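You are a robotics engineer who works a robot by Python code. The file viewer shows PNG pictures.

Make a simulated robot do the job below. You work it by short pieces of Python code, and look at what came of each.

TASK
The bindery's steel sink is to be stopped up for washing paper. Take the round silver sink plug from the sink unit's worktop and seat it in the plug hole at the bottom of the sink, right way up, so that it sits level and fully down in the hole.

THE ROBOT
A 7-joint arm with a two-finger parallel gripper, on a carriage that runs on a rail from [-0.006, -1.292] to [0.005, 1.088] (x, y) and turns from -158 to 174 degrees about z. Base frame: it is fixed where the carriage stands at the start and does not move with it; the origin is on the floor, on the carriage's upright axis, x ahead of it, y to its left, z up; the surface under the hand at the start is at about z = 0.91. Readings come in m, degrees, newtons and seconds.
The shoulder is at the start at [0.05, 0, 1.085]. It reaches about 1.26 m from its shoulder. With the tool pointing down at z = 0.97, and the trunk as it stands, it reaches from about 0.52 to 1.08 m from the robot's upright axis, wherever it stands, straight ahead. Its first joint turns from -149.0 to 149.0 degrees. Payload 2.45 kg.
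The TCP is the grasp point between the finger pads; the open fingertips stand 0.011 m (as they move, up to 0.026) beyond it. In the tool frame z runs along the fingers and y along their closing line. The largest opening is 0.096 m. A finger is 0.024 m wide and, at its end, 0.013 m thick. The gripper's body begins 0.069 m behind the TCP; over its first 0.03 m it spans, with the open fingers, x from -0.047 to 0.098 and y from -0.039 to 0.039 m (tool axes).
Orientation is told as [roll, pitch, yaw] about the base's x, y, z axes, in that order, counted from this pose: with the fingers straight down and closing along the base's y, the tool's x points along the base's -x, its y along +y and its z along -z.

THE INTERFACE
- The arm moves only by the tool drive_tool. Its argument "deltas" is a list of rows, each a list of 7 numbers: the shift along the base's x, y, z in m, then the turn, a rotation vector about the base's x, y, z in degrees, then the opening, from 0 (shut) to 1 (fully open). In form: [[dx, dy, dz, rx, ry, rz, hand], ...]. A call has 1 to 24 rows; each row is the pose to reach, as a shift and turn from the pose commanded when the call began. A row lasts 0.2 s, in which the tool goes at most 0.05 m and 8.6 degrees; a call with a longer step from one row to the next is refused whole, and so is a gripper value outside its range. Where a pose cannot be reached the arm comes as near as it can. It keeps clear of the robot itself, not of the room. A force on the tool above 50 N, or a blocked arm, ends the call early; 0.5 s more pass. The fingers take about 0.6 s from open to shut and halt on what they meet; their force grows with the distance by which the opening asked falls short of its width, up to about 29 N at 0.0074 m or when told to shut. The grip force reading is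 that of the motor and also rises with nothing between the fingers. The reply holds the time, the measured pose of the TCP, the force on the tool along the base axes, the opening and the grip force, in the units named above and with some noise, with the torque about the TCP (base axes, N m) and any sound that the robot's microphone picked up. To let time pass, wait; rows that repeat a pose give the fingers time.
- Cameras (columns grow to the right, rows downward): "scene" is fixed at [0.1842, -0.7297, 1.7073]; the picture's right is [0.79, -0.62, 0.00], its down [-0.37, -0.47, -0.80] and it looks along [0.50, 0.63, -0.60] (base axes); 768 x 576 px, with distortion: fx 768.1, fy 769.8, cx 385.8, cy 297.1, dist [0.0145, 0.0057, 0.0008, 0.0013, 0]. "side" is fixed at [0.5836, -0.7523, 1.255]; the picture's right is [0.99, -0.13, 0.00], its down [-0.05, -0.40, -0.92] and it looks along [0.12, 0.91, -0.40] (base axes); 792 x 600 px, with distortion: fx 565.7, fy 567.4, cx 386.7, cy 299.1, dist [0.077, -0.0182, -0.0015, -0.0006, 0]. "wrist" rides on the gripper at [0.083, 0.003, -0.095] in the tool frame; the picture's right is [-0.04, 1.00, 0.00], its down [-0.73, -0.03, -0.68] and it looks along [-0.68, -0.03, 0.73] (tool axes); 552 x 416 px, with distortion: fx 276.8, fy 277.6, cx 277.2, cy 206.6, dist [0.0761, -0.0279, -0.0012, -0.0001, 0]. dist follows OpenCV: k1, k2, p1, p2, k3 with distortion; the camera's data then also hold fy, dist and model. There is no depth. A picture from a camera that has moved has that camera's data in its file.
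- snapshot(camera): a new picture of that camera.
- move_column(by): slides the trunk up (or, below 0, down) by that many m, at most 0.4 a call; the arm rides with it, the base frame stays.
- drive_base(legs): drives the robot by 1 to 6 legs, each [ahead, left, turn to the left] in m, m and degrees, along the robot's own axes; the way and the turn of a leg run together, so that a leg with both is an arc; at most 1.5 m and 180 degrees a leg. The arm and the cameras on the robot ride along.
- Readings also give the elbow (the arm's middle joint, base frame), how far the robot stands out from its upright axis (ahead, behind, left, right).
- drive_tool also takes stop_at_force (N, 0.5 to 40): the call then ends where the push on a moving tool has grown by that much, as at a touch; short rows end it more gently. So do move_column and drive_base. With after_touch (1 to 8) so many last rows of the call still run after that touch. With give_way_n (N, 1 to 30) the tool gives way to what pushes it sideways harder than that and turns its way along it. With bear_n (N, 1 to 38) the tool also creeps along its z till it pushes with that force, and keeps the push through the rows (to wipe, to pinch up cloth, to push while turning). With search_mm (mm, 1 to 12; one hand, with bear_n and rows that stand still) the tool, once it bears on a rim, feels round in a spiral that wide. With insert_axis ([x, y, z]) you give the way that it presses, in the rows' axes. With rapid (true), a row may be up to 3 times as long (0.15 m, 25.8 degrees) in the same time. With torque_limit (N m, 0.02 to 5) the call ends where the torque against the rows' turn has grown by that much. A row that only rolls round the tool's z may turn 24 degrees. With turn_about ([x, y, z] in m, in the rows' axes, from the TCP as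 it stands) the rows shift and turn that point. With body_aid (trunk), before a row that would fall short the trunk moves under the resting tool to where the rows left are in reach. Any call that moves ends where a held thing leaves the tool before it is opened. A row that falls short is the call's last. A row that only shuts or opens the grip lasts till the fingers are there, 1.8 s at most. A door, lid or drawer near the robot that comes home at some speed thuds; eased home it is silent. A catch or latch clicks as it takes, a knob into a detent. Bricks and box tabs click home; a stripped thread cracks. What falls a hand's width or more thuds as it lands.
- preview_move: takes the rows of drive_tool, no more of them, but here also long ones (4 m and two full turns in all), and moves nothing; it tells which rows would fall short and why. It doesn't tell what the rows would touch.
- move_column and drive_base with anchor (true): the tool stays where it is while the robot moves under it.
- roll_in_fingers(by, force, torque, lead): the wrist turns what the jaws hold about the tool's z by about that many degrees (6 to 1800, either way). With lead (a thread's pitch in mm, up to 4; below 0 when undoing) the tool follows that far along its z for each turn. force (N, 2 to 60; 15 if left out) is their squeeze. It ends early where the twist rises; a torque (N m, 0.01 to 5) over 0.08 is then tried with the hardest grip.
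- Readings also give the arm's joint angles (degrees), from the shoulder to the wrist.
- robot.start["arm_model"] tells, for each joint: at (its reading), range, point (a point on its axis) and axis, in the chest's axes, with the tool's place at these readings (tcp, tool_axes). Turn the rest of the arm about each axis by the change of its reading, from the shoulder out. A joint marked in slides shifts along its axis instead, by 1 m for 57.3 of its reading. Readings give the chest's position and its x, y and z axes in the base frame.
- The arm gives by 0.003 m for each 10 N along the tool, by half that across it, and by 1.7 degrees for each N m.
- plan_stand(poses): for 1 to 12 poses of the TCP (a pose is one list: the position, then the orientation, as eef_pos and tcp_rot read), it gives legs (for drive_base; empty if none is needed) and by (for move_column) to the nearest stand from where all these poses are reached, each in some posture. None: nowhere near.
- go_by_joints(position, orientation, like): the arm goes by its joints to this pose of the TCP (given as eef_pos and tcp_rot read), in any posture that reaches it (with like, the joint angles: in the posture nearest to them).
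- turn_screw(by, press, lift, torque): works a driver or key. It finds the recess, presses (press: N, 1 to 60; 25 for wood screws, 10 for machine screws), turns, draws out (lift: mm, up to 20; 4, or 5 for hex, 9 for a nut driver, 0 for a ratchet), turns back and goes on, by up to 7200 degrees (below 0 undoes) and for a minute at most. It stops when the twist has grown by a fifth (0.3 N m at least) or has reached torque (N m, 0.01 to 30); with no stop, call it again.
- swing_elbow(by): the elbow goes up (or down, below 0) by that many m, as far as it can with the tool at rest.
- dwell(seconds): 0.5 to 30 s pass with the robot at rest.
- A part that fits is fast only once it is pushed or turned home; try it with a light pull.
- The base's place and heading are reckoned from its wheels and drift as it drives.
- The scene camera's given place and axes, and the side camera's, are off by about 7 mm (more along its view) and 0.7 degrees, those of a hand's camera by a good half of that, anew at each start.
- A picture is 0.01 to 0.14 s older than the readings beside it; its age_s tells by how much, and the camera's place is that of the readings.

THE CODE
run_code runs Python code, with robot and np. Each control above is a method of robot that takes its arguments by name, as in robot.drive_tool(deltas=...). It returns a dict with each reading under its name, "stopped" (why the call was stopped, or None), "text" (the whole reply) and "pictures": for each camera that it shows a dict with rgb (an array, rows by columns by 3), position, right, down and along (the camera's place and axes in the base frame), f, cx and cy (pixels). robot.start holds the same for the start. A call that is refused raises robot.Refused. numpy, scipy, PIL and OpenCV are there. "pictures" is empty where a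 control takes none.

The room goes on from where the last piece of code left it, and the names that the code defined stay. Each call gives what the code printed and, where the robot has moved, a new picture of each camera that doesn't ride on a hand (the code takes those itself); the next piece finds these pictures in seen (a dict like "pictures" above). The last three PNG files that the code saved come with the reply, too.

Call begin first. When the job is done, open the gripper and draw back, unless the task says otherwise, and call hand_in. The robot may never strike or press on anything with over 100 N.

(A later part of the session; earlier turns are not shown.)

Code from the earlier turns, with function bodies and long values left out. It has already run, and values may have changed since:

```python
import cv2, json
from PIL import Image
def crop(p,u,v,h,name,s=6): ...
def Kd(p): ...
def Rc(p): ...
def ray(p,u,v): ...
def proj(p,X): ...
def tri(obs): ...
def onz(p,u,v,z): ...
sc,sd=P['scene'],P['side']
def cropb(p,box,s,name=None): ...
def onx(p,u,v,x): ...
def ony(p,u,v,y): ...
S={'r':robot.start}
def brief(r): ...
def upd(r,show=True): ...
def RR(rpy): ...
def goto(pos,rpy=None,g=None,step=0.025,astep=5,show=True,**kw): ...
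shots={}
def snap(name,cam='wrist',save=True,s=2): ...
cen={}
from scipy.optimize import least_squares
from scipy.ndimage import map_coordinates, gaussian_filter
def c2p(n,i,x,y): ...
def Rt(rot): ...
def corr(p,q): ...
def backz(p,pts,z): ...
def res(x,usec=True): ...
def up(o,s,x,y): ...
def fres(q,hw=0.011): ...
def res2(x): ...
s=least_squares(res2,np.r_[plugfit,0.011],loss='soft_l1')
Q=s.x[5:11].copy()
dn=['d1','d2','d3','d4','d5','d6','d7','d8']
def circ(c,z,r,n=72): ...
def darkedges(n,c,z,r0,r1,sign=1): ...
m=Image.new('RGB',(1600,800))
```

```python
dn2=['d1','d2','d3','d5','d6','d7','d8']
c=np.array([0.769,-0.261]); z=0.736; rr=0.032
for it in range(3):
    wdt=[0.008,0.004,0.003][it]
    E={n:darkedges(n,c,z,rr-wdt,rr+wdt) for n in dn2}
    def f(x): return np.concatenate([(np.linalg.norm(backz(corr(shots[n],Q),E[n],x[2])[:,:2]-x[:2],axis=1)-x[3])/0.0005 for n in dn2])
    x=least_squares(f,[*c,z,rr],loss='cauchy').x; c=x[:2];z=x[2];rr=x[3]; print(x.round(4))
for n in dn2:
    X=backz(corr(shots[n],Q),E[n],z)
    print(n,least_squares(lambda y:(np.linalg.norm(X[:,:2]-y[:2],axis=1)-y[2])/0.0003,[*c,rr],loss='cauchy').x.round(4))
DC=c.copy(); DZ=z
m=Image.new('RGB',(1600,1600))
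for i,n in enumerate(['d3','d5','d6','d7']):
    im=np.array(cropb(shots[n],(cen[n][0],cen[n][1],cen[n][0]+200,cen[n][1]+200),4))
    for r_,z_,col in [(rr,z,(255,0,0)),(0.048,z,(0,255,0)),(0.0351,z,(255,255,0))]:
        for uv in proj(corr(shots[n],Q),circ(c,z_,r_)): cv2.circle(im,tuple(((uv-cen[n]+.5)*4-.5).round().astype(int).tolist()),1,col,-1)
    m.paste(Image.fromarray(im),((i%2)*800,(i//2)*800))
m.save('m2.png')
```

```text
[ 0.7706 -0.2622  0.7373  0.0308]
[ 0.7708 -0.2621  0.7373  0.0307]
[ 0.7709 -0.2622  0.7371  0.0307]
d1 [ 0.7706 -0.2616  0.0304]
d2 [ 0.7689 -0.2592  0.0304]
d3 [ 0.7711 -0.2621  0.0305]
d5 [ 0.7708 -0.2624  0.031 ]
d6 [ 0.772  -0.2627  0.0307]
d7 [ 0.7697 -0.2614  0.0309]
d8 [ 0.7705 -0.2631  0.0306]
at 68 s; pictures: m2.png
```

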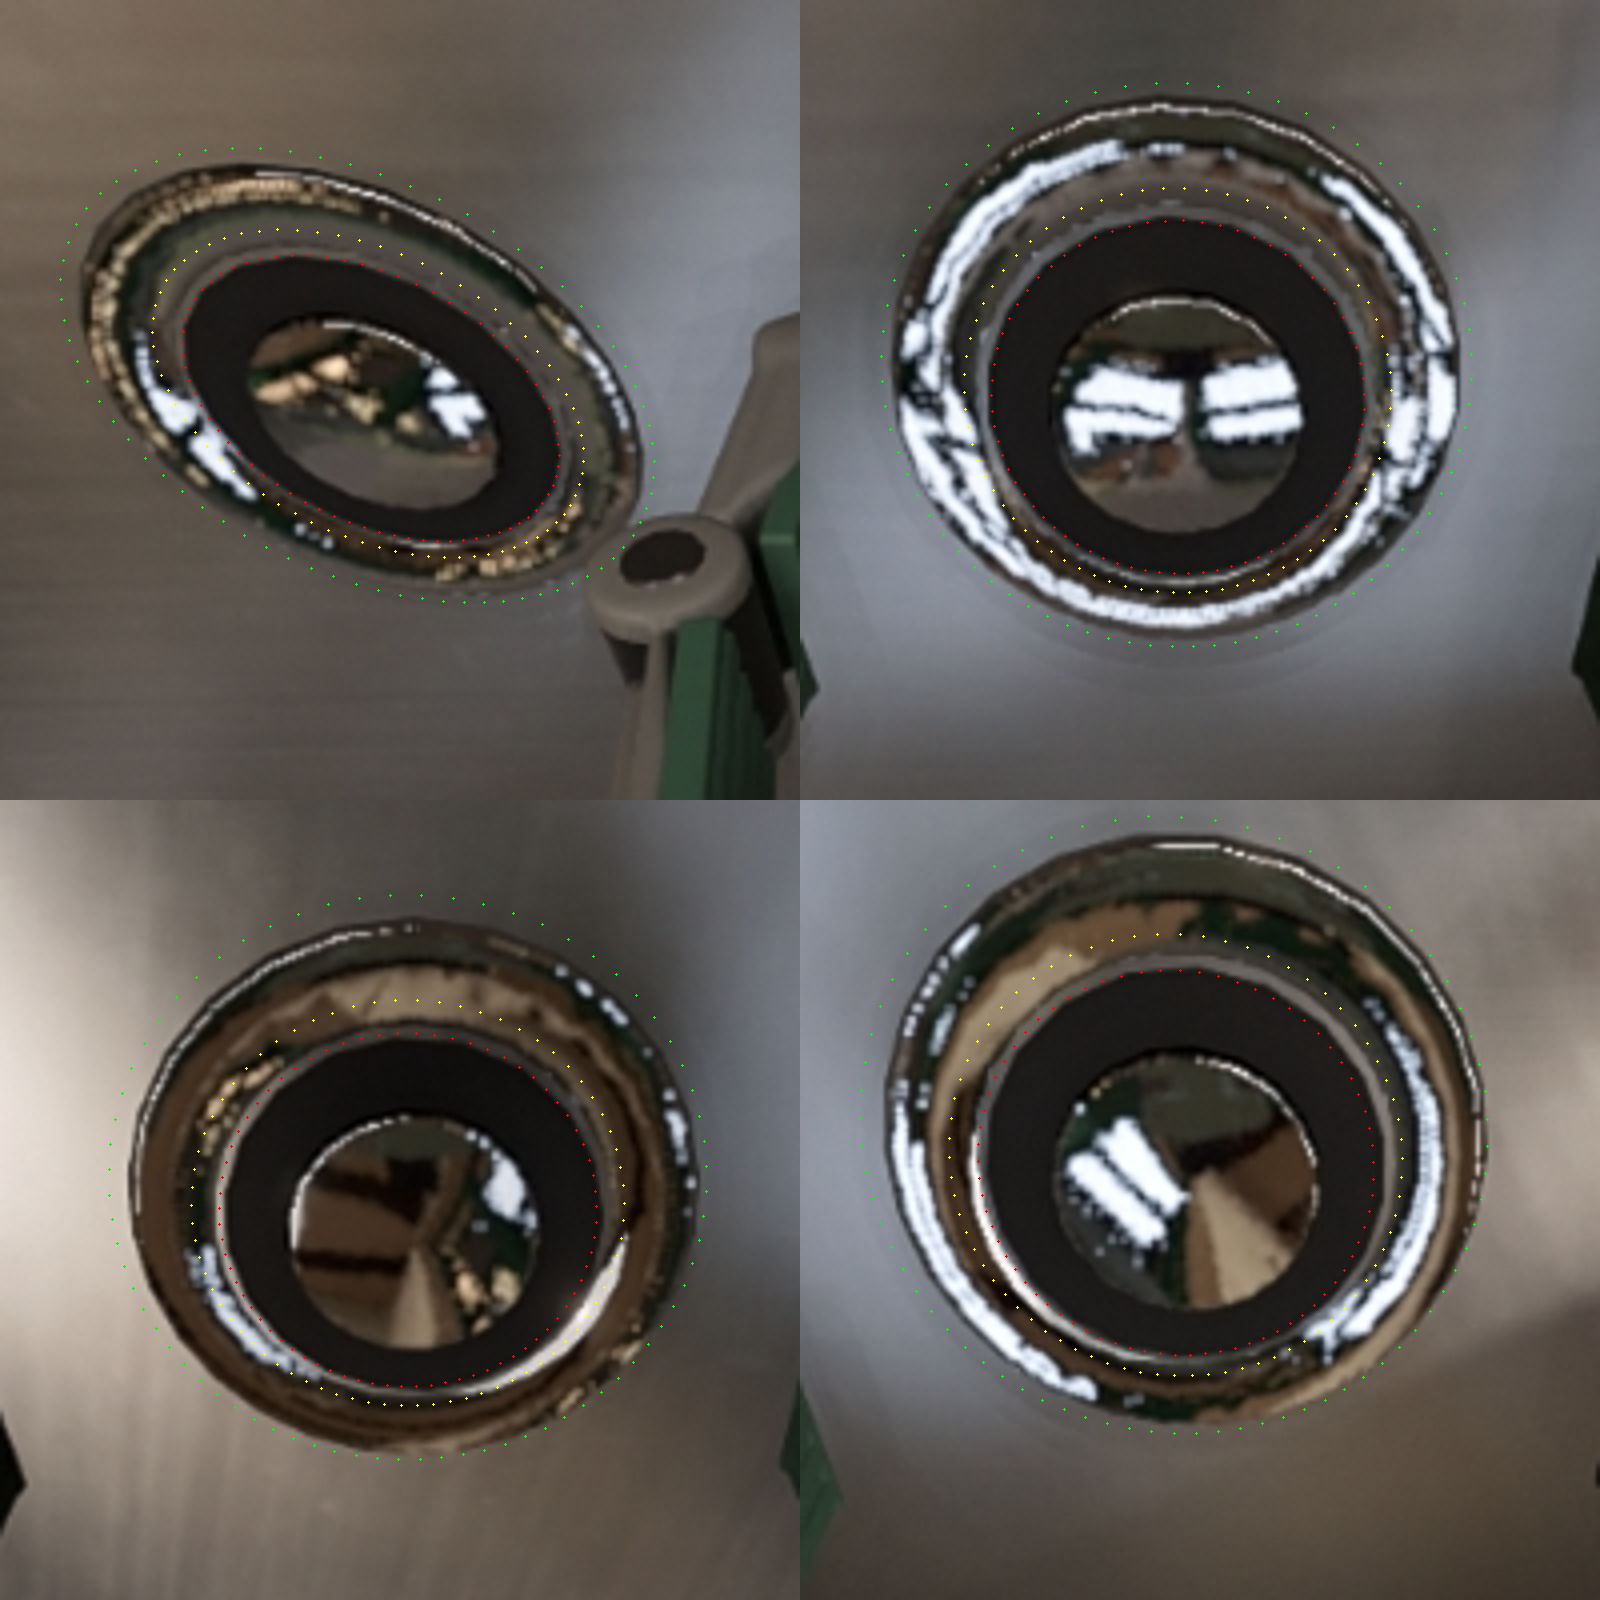

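```python
goto([0.737,-0.255,0.808],[0,0,0],g=0.42,show=False)
goto([0.737,-0.135,0.81],[0,0,0],step=0.02)
goto([0.737,-0.13,1.0],[0,0,0],step=0.025)
goto([0.92,0.21,1.01],[0,0,15])
goto([0.9652,0.2947,0.985],[0,0,15],step=0.015)
goto([0.9652,0.2947,0.968],[0,0,15],step=0.005,stop_at_force=5)
upd(robot.dwell(seconds=0.5)); p=snap('g1',s=2)
```

```text
t 70.9 pos [0.7377, -0.1383, 0.8103] rot [-0.1, 0.1, -0.1] F [0.3, 1.0, 0.3] T [-0.03, 0.02, -0.03] w 0.0404 ff 0.1 j [11.3, 77.2, 7.6, 7.3, -0.1, -77.3, -11.2] chest [-0.0007, -0.0003, 1.1857] stop None
t 73.0 pos [0.7343, -0.1285, 1.0005] rot [0.0, 0.1, -0.1] F [0.5, -0.5, -0.3] T [0.0, -0.01, 0.0] w 0.0404 ff 0.0 j [10.5, 92.6, 6.9, 6.7, 0.0, -92.6, -10.5] chest [-0.0007, -0.0002, 1.1857] stop None
t 76.6 pos [0.9233, 0.2101, 1.0077] rot [-0.2, 0.1, 15.4] F [-0.2, 0.0, 1.0] T [0.01, 0.02, -0.01] w 0.0404 ff 0.1 j [-13.6, 92.5, 12.7, 12.5, -0.2, -92.5, -1.9] chest [-0.0008, -0.0002, 1.1857] stop None
t 78.4 pos [0.9649, 0.2953, 0.9882] rot [0.2, -0.3, 14.9] F [0.4, 0.2, -0.4] T [0.03, -0.01, 0.01] w 0.0404 ff 0.0 j [-17.9, 91.1, 14.4, 14.2, 0.1, -90.7, 2.9] chest [-0.0007, -0.0001, 1.1857] stop None
t 79.8 pos [0.9649, 0.2945, 0.9648] rot [-0.1, 0.0, 14.9] F [-0.1, -0.5, -0.2] T [-0.02, 0.0, 0.01] w 0.0404 ff 0.0 j [-17.9, 89.8, 14.5, 14.3, -0.1, -89.8, 3.0] chest [-0.0007, -0.0002, 1.1857] stop None
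t 80.3 pos [0.9649, 0.2946, 0.9647] rot [-0.1, 0.0, 14.9] F [-0.7, 0.7, 0.0] T [0.0, 0.02, -0.03] w 0.0404 ff 0.1 j [-17.9, 89.8, 14.5, 14.3, -0.1, -89.8, 3.0] chest [-0.0007, -0.0002, 1.1857] stop None
at 80 s; pictures: scene, side, g1.png
```

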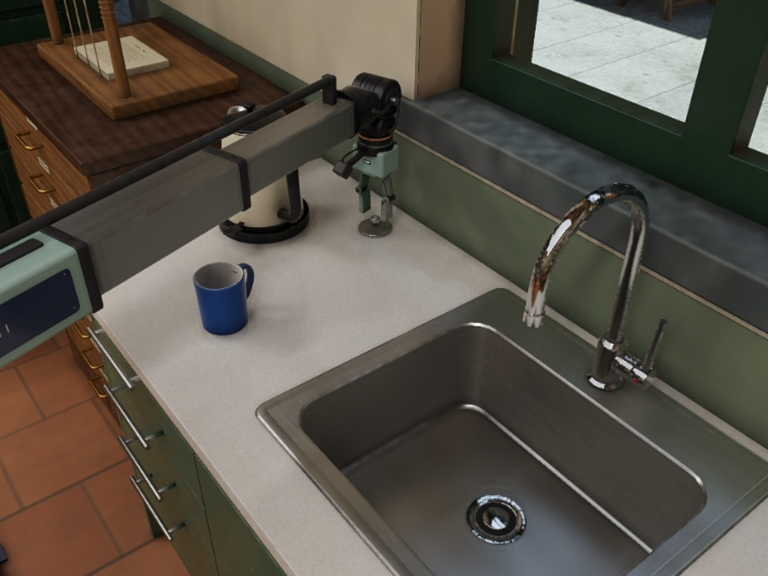

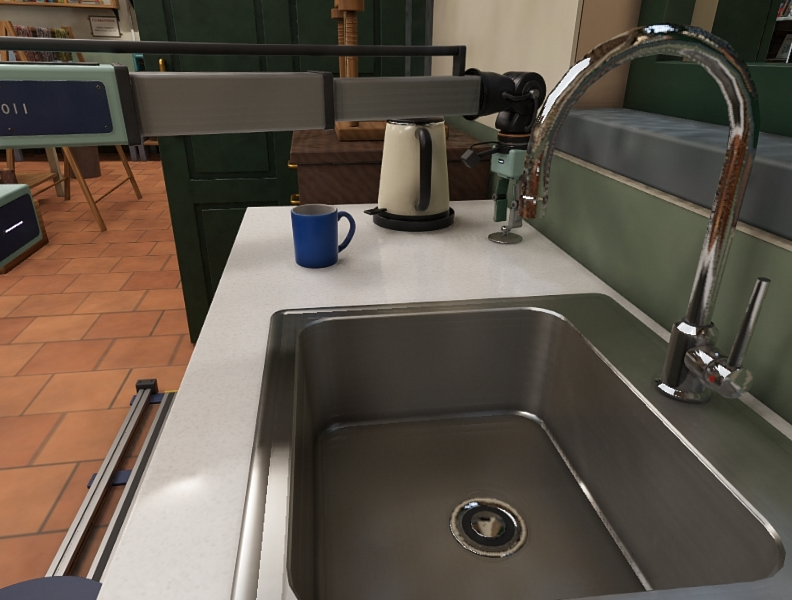

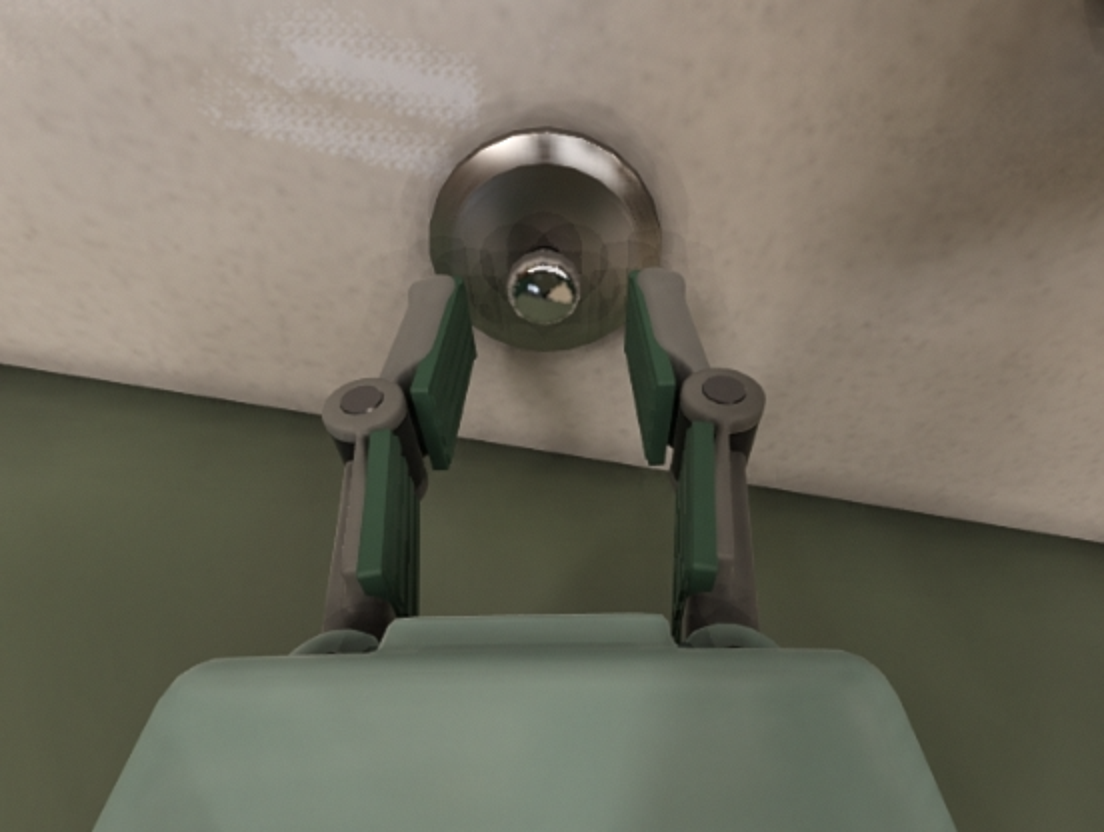

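```python
S['g']=0.3
upd(robot.drive_tool(deltas=[[0,0,0,0,0,0,0.3]]*2))
r=upd(robot.drive_tool(deltas=[[0,0,-0.001*i,0,0,0,0.3] for i in range(1,20)]+[[0,0,-0.019,0,0,0,0.3]],stop_at_force=3))
upd(robot.dwell(seconds=0.5)); p=snap('g2',s=2)
cropb(p,(190,60,370,240),6,'g2.png')
cropb(snap('g2s',cam='side',save=False),(465,180,545,260),10,'g2s.png')
```

```text
t 81.3 pos [0.965, 0.2946, 0.9647] rot [0.3, 0.3, 14.9] F [-0.5, 0.2, 0.1] T [-0.01, 0.03, 0.02] w 0.0286 ff 0.1 j [-17.8, 89.8, 14.5, 14.3, 0.3, -90.1, 2.9] chest [-0.0007, -0.0002, 1.1857] stop None
t 85.5 pos [0.9654, 0.2964, 0.948] rot [0.3, 0.3, 14.9] F [-0.6, 0.0, -0.3] T [0.01, 0.0, 0.01] w 0.0286 ff 0.1 j [-17.8, 88.8, 14.5, 14.3, 0.3, -89.0, 2.9] chest [-0.0007, -0.0002, 1.1857] stop None
t 86.0 pos [0.9654, 0.2964, 0.948] rot [0.3, 0.3, 14.9] F [-0.7, 0.8, -0.6] T [-0.01, -0.01, 0.02] w 0.0286 ff 0.1 j [-17.8, 88.8, 14.5, 14.3, 0.3, -89.0, 2.9] chest [-0.0007, -0.0002, 1.1857] stop None
at 86 s; pictures: scene, side, g2.png, g2s.png
```

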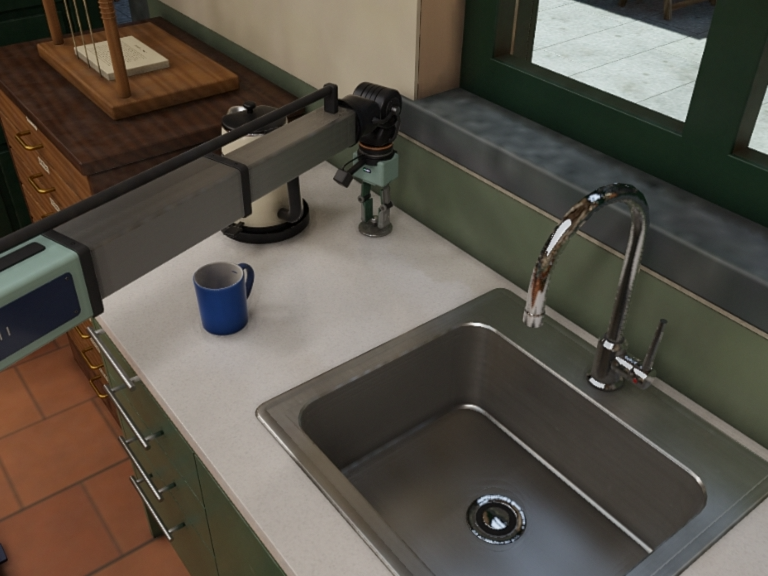

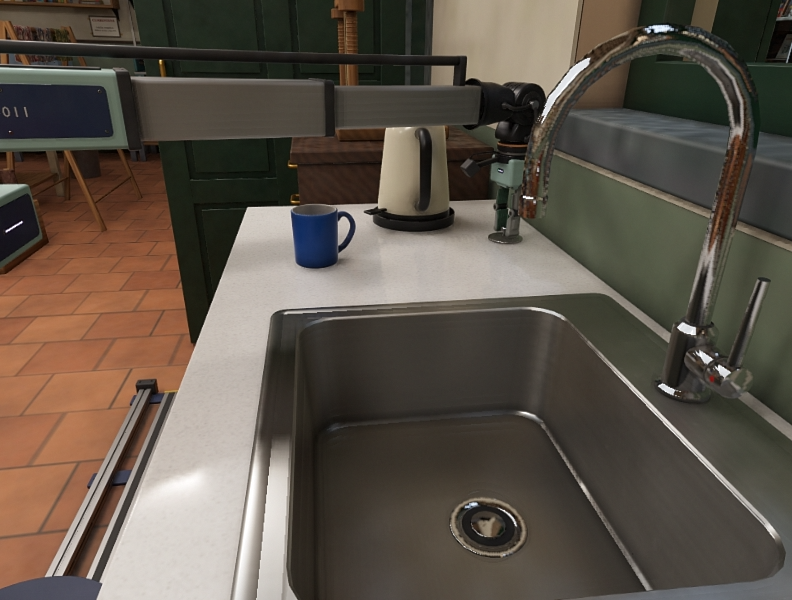

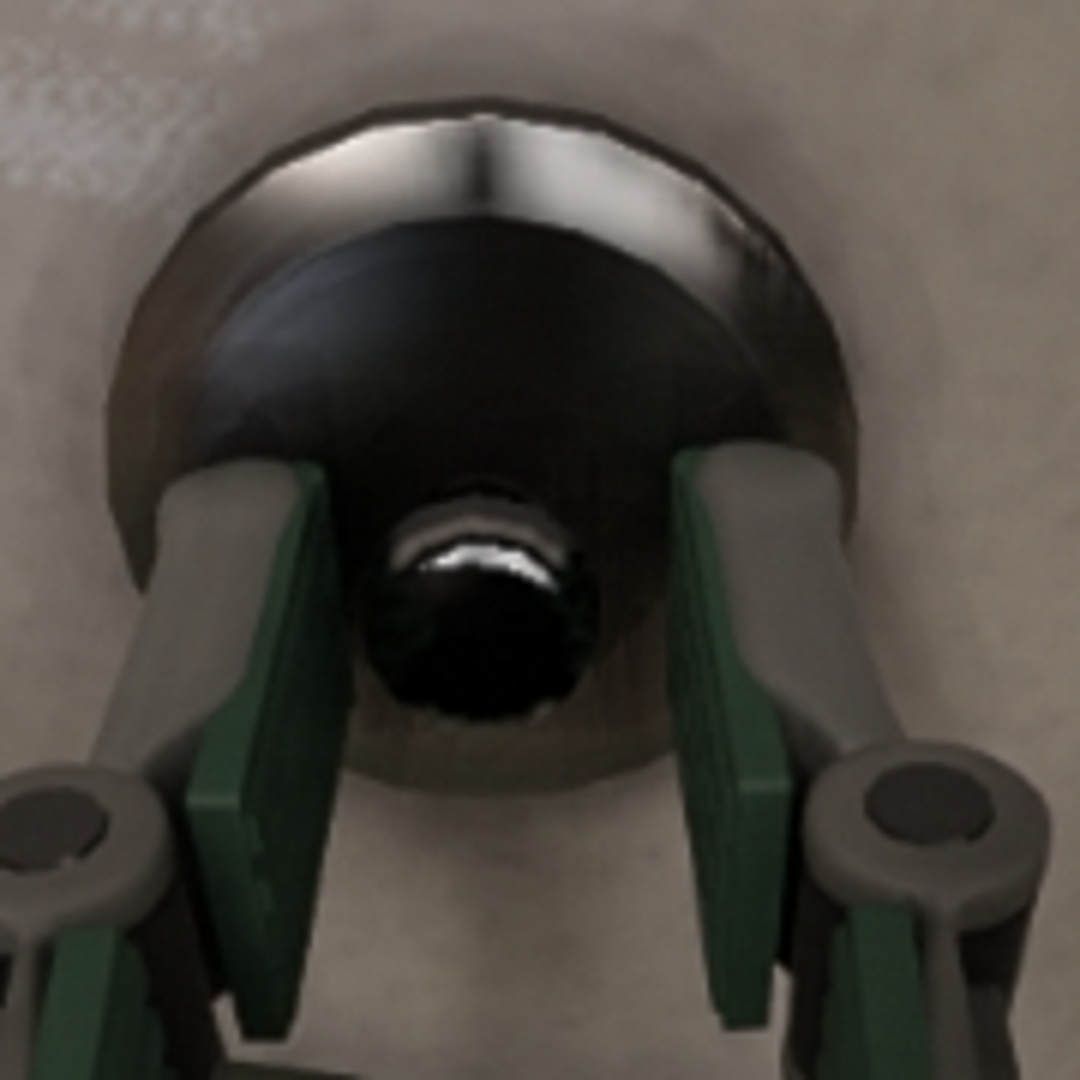

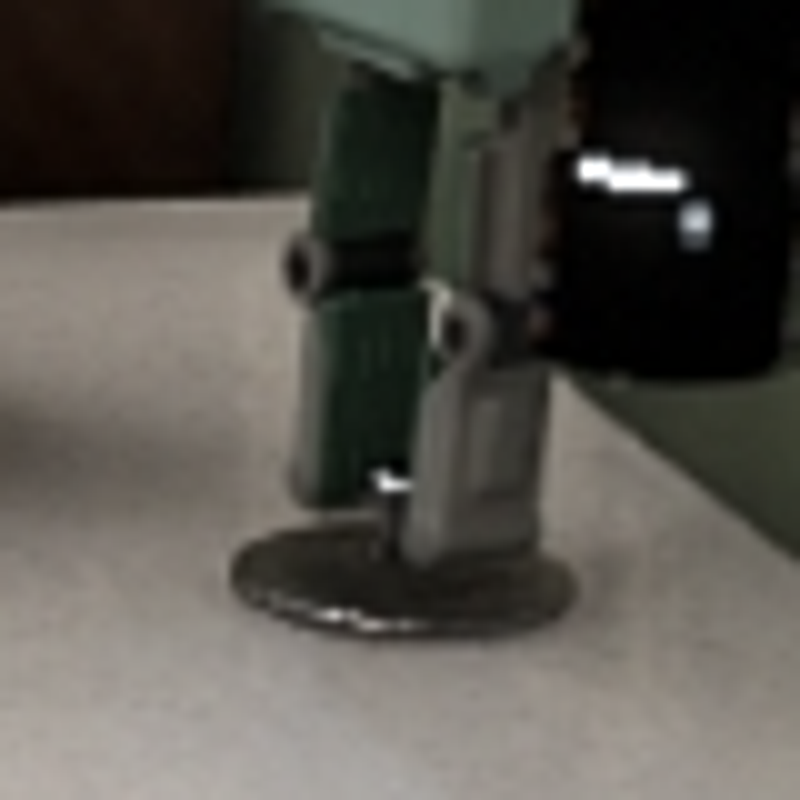

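```python
r=upd(robot.drive_tool(deltas=[[0.0001*i,-0.0005*i,-0.001*i,0,0,0,0.3] for i in range(1,5)]+[[0.0004,-0.002,-0.004,0,0,0,0.3]],stop_at_force=3))
p=snap('g3',save=False); a=cropb(p,(190,60,370,240),4)
r=upd(robot.drive_tool(deltas=[[0,0,0,0,0,0,g] for g in (0.25,0.2,0.15,0.05,0,0)])); S['g']=0
upd(robot.dwell(seconds=0.5))
p=snap('g4',save=False); b=cropb(p,(190,60,370,240),4)
m=Image.new('RGB',(1440,720)); m.paste(a,(0,0)); m.paste(b,(720,0)); m.save('m.png')
```

```text
t 87.2 pos [0.9659, 0.2925, 0.944] rot [0.3, 0.2, 15.0] F [0.0, 1.7, 2.9] T [-0.01, -0.03, 0.02] w 0.0286 ff 0.1 j [-17.6, 88.4, 14.5, 14.3, 0.3, -88.6, 2.6] chest [-0.0009, -0.0001, 1.1858] stop None
t 89.3 pos [0.9662, 0.2926, 0.9422] rot [0.1, 0.1, 15.0] F [2.6, -0.3, 3.1] T [0.01, 0.04, 0.01] w 0.0204 ff 29.3 j [-17.7, 88.5, 14.5, 14.3, 0.1, -88.5, 2.6] chest [-0.0008, -0.0003, 1.1857] stop None
t 89.8 pos [0.9662, 0.2926, 0.9422] rot [0.1, 0.1, 15.0] F [1.7, -0.2, 1.6] T [0.02, 0.02, -0.01] w 0.0204 ff 29.2 j [-17.7, 88.5, 14.5, 14.3, 0.1, -88.5, 2.6] chest [-0.0008, -0.0003, 1.1857] stop None
at 90 s; pictures: scene, side, m.png
```

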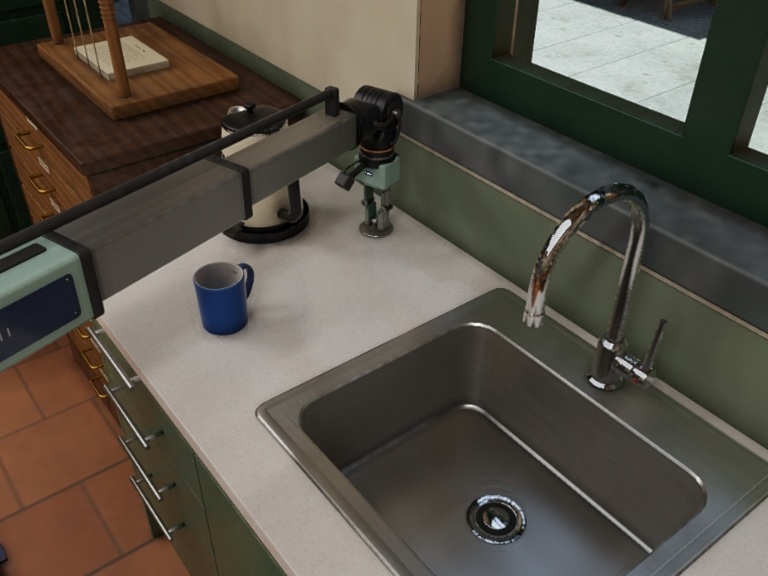

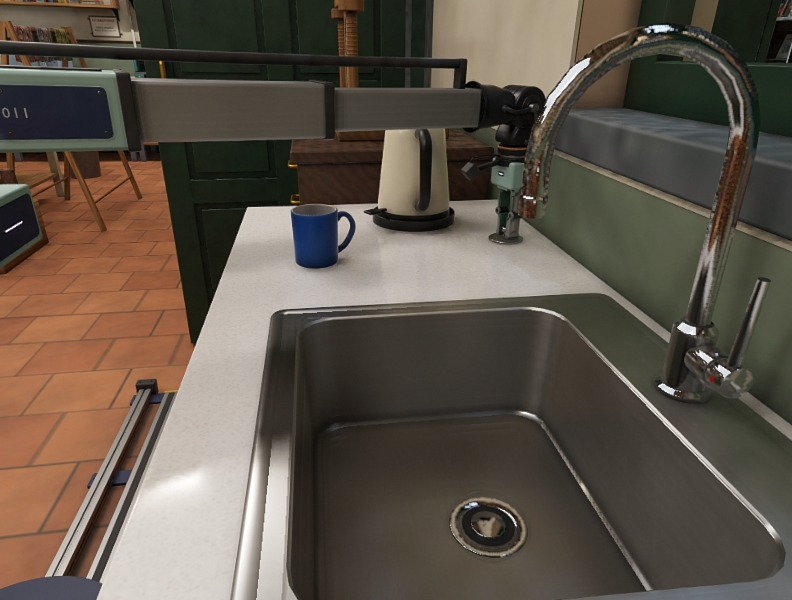

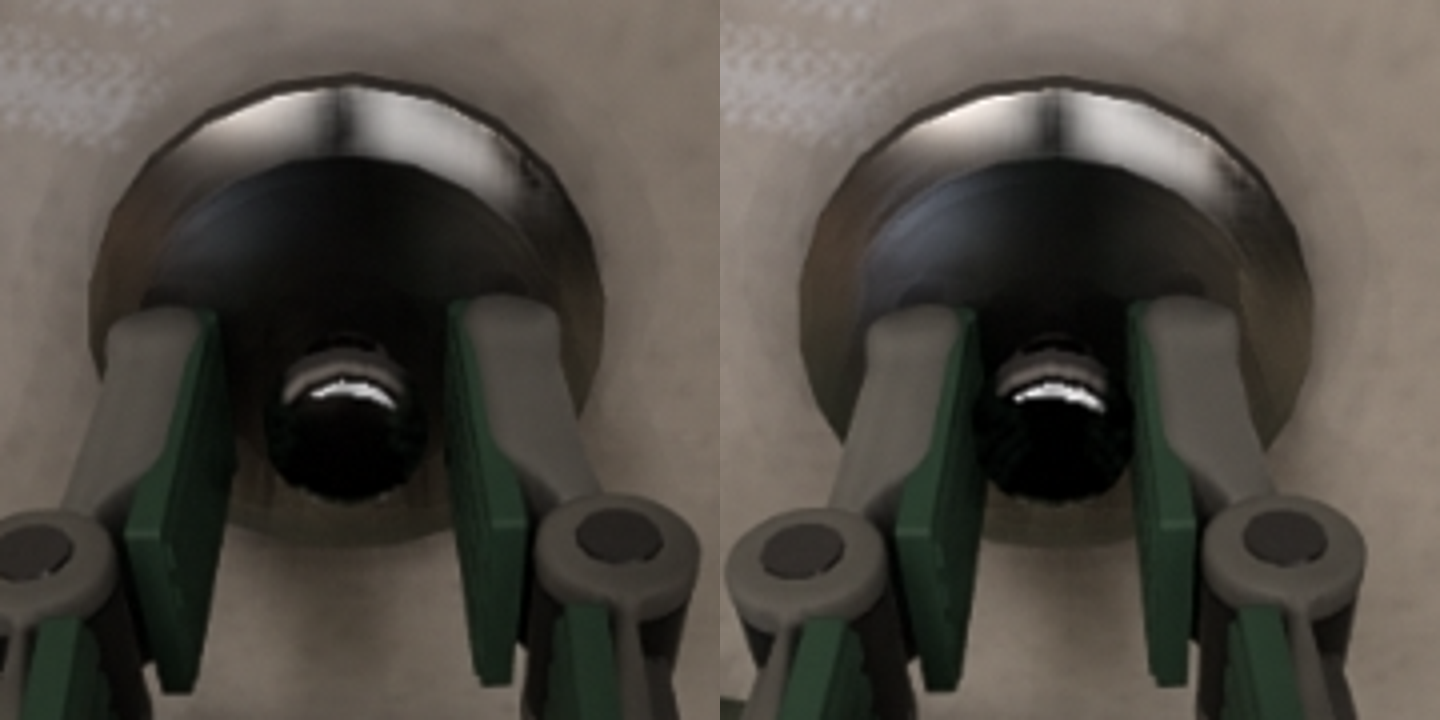

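```python
goto([0.9655,0.293,0.965],None,step=0.006)
goto([0.93,0.22,1.01],[0,0,15],step=0.015)
upd(robot.dwell(seconds=0.5))
p=snap('h1',save=False); a=cropb(p,(190,60,370,240),4)
u,v=proj(sd,np.array(S['r']['eef_pos'])-[0,0,0.02])[0].round().astype(int)
b=crop(snap('h1s',cam='side',save=False),u,v,40,None,9)
m=Image.new('RGB',(1440,720)); m.paste(a,(0,0)); m.paste(b,(720,0)); m.save('m.png')
def heldfit(n,zoff=0.031,free=False):
    p=corr(shots[n],Q); g=gaussian_filter(shots[n]['rgb'].astype(float).mean(2),0.6); T=Rt(p['rot']); pts=[]
    for th in np.radians(np.r_[np.arange(-95,96,4),np.arange(172,190,4)]):
        rs=np.linspace(0.031,0.040,80); X=p['tcp']+np.c_[rs*np.cos(th),rs*np.sin(th),np.full(80,zoff)]@T.T
        uv=proj(p,X); vv=map_coordinates(g,[uv[:,1],uv[:,0]],order=3); pts.append(uv[np.gradient(vv).argmax()])
    return np.array(pts)
for n in ['g4','h1']:
    e=heldfit(n,0.034); p=corr(shots[n],Q)
    f=least_squares(lambda y:(np.linalg.norm(backz(p,e,y[2])[:,:2]-y[:2],axis=1)-0.0351)/0.0003,p['tcp']-[0,0,.033],loss='cauchy').x
    print(n,f.round(4),(Rt(p['rot']).T@(f-p['tcp'])).round(4),(p['position']-p['tcp']).round(4), e[[0,12,24,36,47,50]].round(1).tolist())
```

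```text
t 91.1 pos [0.9643, 0.2934, 0.9653] rot [0.1, 0.1, 15.0] F [-0.3, 0.0, -0.3] T [-0.04, -0.02, -0.01] w 0.0204 ff 29.3 j [-17.7, 89.8, 14.4, 14.2, 0.1, -89.8, 2.7] chest [-0.0007, -0.0002, 1.1857] stop None
t 92.9 pos [0.9303, 0.2204, 1.0104] rot [0.1, 0.1, 15.0] F [-0.9, 0.6, -0.7] T [0.0, -0.03, 0.0] w 0.0204 ff 28.7 j [-14.0, 92.6, 12.9, 12.7, 0.1, -92.6, -1.0] chest [-0.0007, -0.0001, 1.1857] stop None
t 93.4 pos [0.9306, 0.2202, 1.0105] rot [0.1, 0.1, 15.0] F [-0.1, -0.6, -1.0] T [0.04, -0.01, 0.0] w 0.0204 ff 28.7 j [-14.0, 92.6, 12.9, 12.7, 0.1, -92.7, -1.0] chest [-0.0007, -0.0002, 1.1857] stop None
g4 [0.9654 0.2923 0.9062] [ 0.0008 -0.0002  0.036 ] [-0.0794 -0.016   0.099 ] [[212.6, 157.3], [217.5, 108.1], [271.0, 78.7], [326.8, 105.4], [337.4, 150.4], [276.8, 196.6]]
h1 [0.9307 0.2206 0.9743] [-0.0003  0.0003  0.0362] [-0.0787 -0.0158  0.0988] [[212.4, 156.0], [218.3, 108.0], [270.3, 83.7], [325.7, 104.0], [337.4, 149.0], [276.1, 196.5]]
at 93 s; pictures: scene, side, m.png
```

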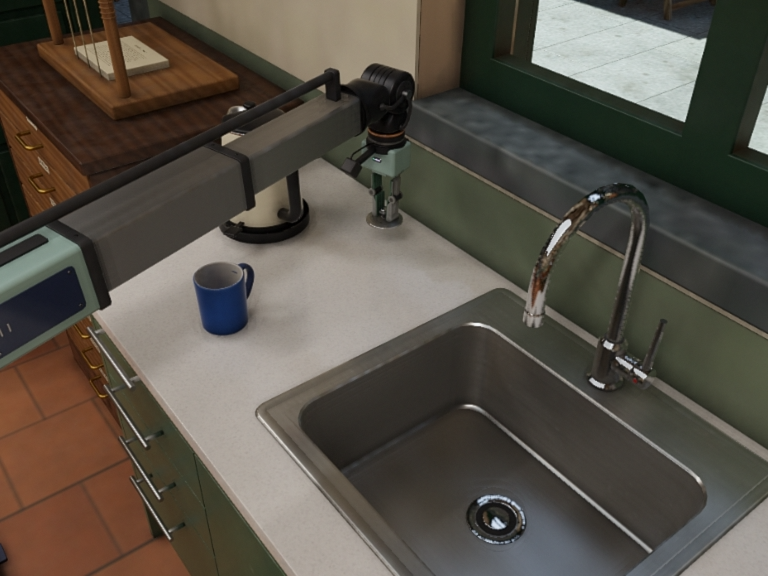

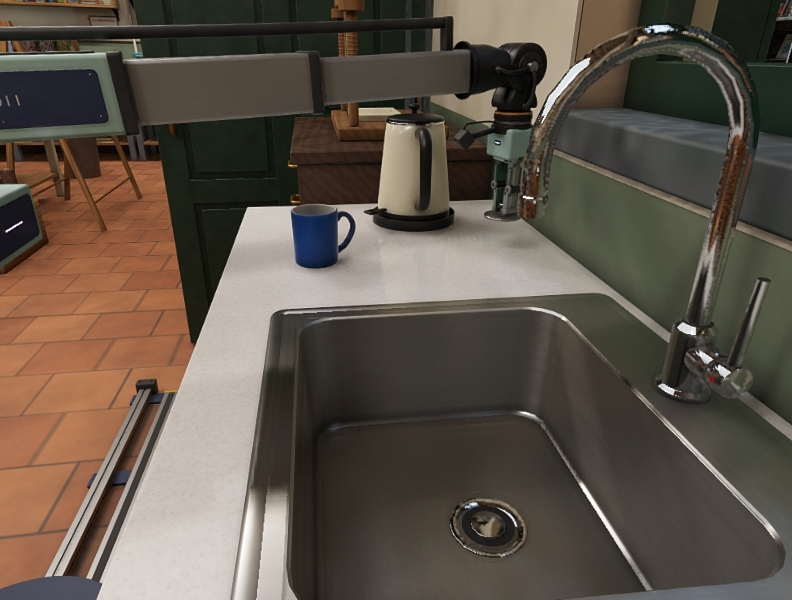

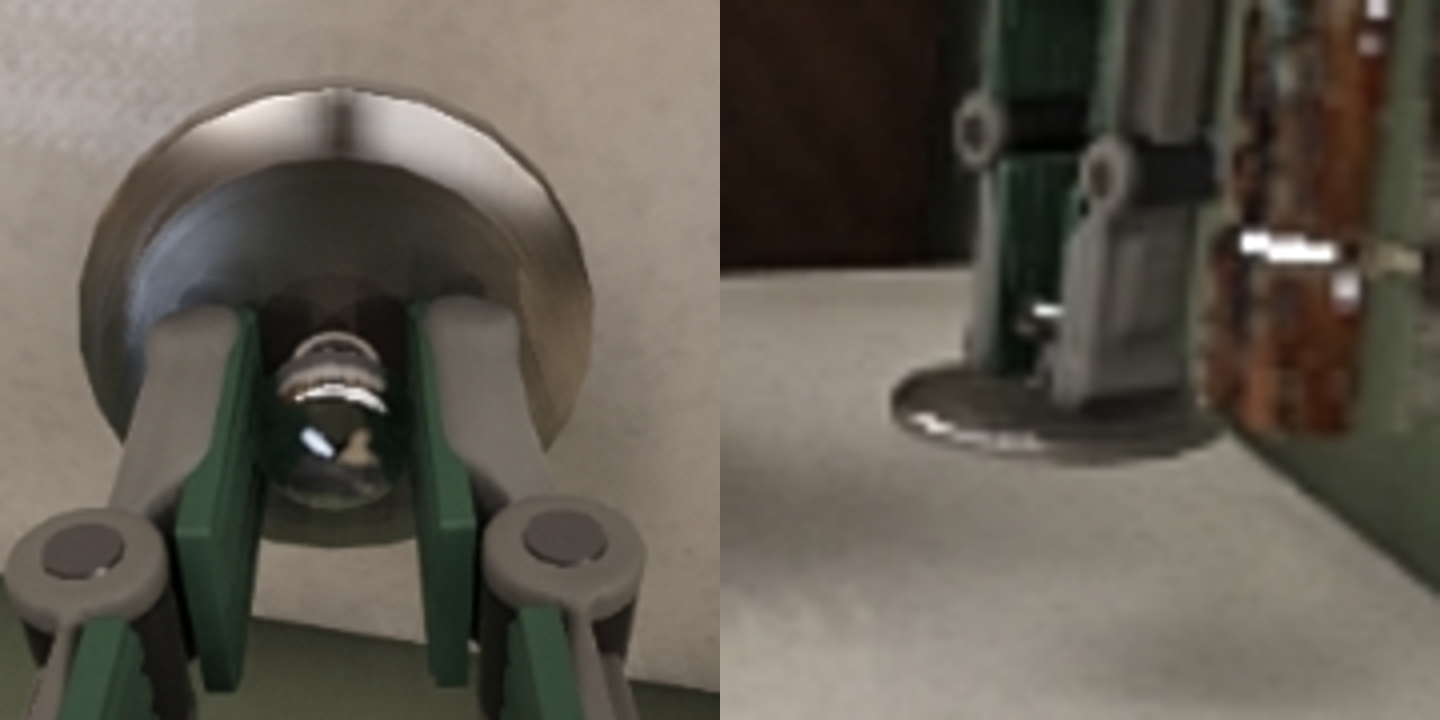

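```python
goto([0.76,-0.02,1.01],[0,0,0],step=0.02)
goto([0.737,-0.135,0.99],[0,0,0],step=0.015)
r=goto([0.74,-0.14,0.812],[0,0,0],step=0.02,stop_at_force=6)
if not r['stopped']:
    r=goto([0.7708,-0.2622,0.808],[0,0,0],step=0.015,stop_at_force=6)
upd(robot.dwell(seconds=0.5))
p=snap('i1',save=False); cropb(p,(180,20,380,220),5,'i1.png')
```

```text
t 97.0 pos [0.7597, -0.0183, 1.0115] rot [-0.1, 0.1, -0.2] F [-0.3, -0.4, -0.1] T [-0.01, -0.01, 0.02] w 0.0204 ff 29.1 j [1.5, 93.4, 7.3, 7.1, -0.1, -93.4, -1.3] chest [-0.0007, -0.0001, 1.1857] stop None
t 99.5 pos [0.7386, -0.1367, 0.9887] rot [-0.2, 0.0, 0.3] F [1.3, -0.6, -0.8] T [-0.02, 0.01, -0.01] w 0.0204 ff 28.8 j [11.3, 91.5, 7.0, 6.8, -0.1, -91.6, -11.5] chest [-0.0007, -0.0002, 1.1857] stop None
t 107.1 pos [0.7389, -0.1386, 0.8118] rot [0.4, -0.4, -0.3] F [-0.1, -0.1, -0.3] T [-0.01, 0.02, 0.0] w 0.0204 ff 29.1 j [11.6, 77.3, 7.5, 7.4, 0.4, -77.1, -11.5] chest [-0.0006, -0.0002, 1.1857] stop None
t 112.6 pos [0.7703, -0.2636, 0.8069] rot [0.0, 0.2, 0.3] F [-0.2, 0.7, -0.4] T [-0.03, -0.02, -0.01] w 0.0204 ff 28.9 j [20.1, 78.1, 9.4, 9.2, 0.0, -78.2, -20.4] chest [-0.0006, -0.0003, 1.1857] stop None
t 113.2 pos [0.7703, -0.2635, 0.8069] rot [-0.1, 0.2, 0.3] F [0.0, 0.4, 0.0] T [-0.02, 0.0, -0.01] w 0.0204 ff 28.9 j [20.1, 78.1, 9.4, 9.2, 0.0, -78.2, -20.4] chest [-0.0007, -0.0002, 1.1857] stop None
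at 113 s; pictures: scene, side, i1.png
```

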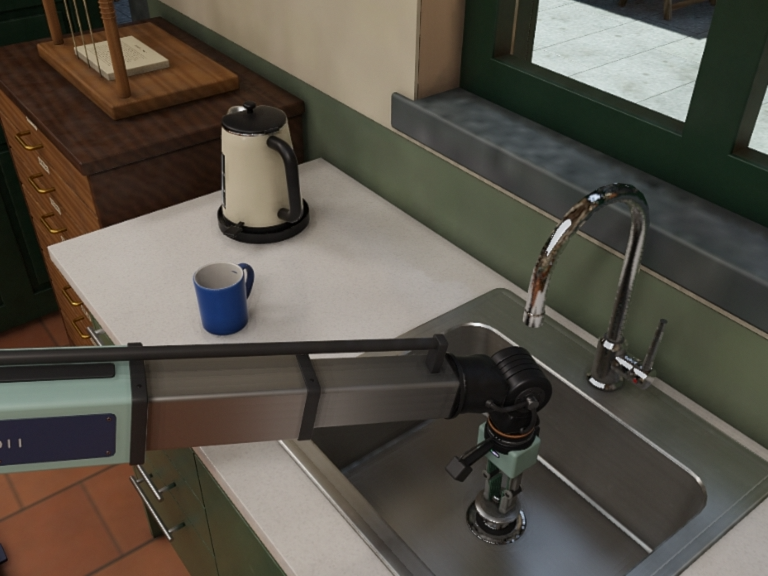

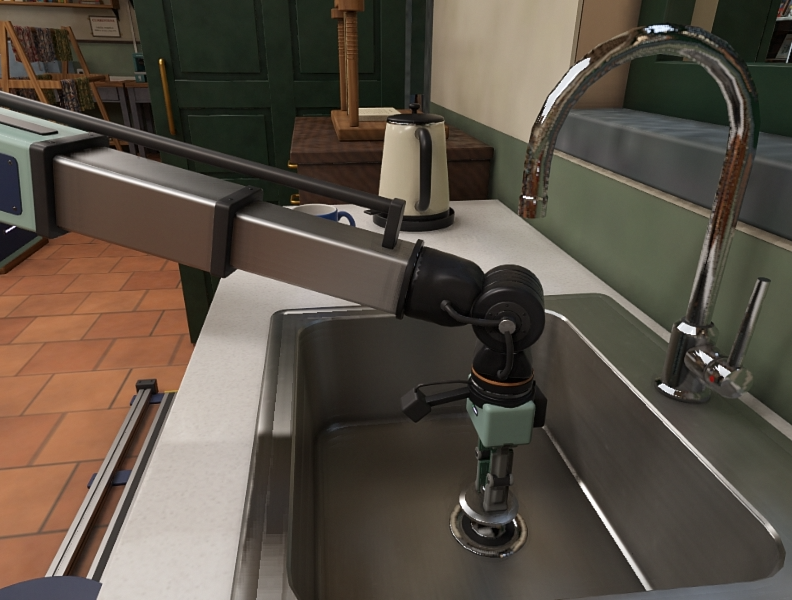

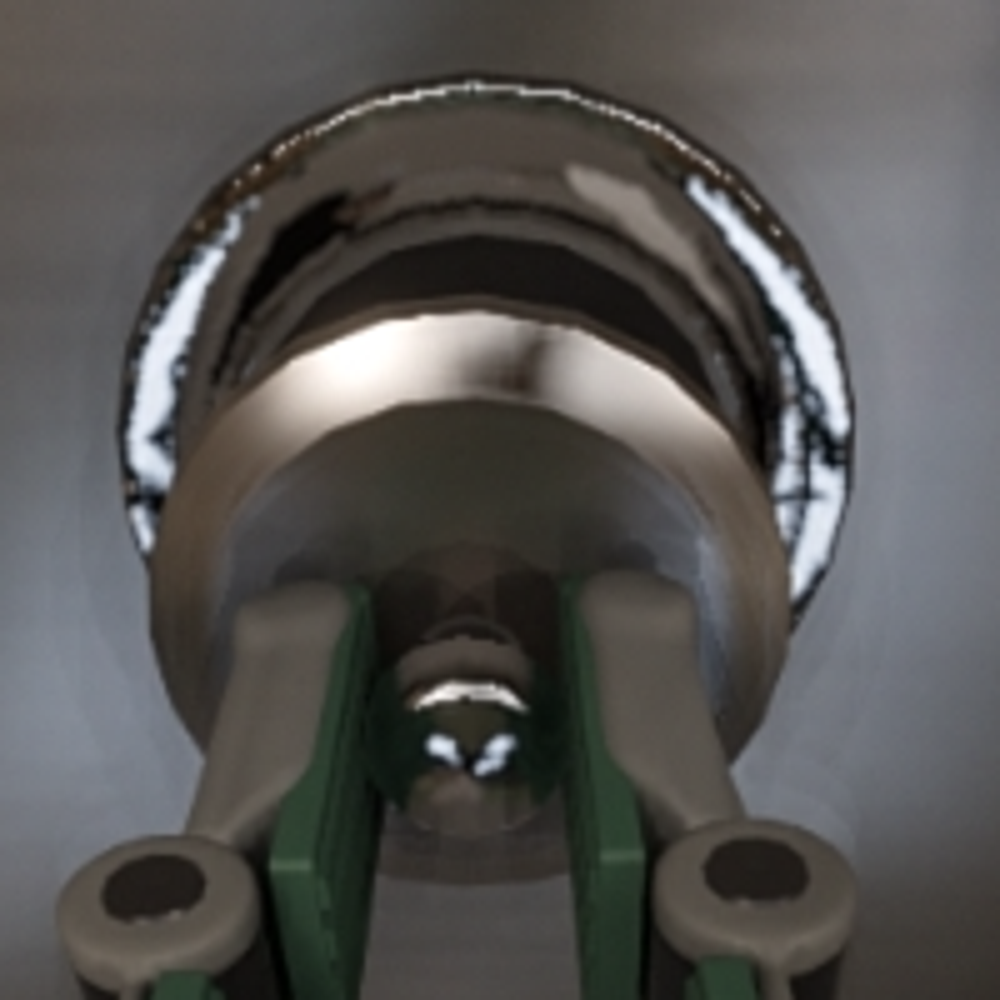

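```python
goto([0.7708,-0.2622,0.783],[0,0,0],step=0.004,stop_at_force=4)
upd(robot.dwell(seconds=0.5))
p=snap('i2',save=False)
def overlay(n,items,box=(180,30,380,230),s=5,name=None):
    im=np.array(cropb(shots[n],box,s))
    for c_,z_,r_,col in items:
        for uv in proj(corr(shots[n],Q),circ(c_,z_,r_)): cv2.circle(im,tuple(((uv-box[:2]+.5)*s-.5).round().astype(int).tolist()),1,col,-1)
    im=Image.fromarray(im)
    if name: im.save(name)
    return im
t=p['tcp']
overlay('i2',[(DC,DZ,0.046,(0,255,0)),(t[:2],t[2]-0.036,0.0351,(255,255,0))],name='i2.png')
a=crop(snap('i2s',cam='side',save=False),488,520,50,None,7); b=crop(snap('i2c',cam='scene',save=False),496,512,50,None,7)
m=Image.new('RGB',(1400,700)); m.paste(a,(0,0)); m.paste(b,(700,0)); m.save('m.png')
```

```text
t 115.0 pos [0.7706, -0.2616, 0.7835] rot [0.0, 0.2, -0.2] F [0.3, 0.0, -1.2] T [0.0, 0.01, -0.01] w 0.0204 ff 29.5 j [19.9, 76.5, 9.5, 9.4, 0.0, -76.6, -19.7] chest [-0.0007, -0.0002, 1.1857] stop None
t 115.6 pos [0.7705, -0.2617, 0.7836] rot [0.0, 0.2, -0.2] F [1.4, -0.5, 0.0] T [0.0, 0.0, 0.0] w 0.0204 ff 28.6 j [19.9, 76.5, 9.5, 9.4, 0.0, -76.6, -19.7] chest [-0.0007, -0.0002, 1.1857] stop None
at 116 s; pictures: scene, side, i2.png, m.png
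```

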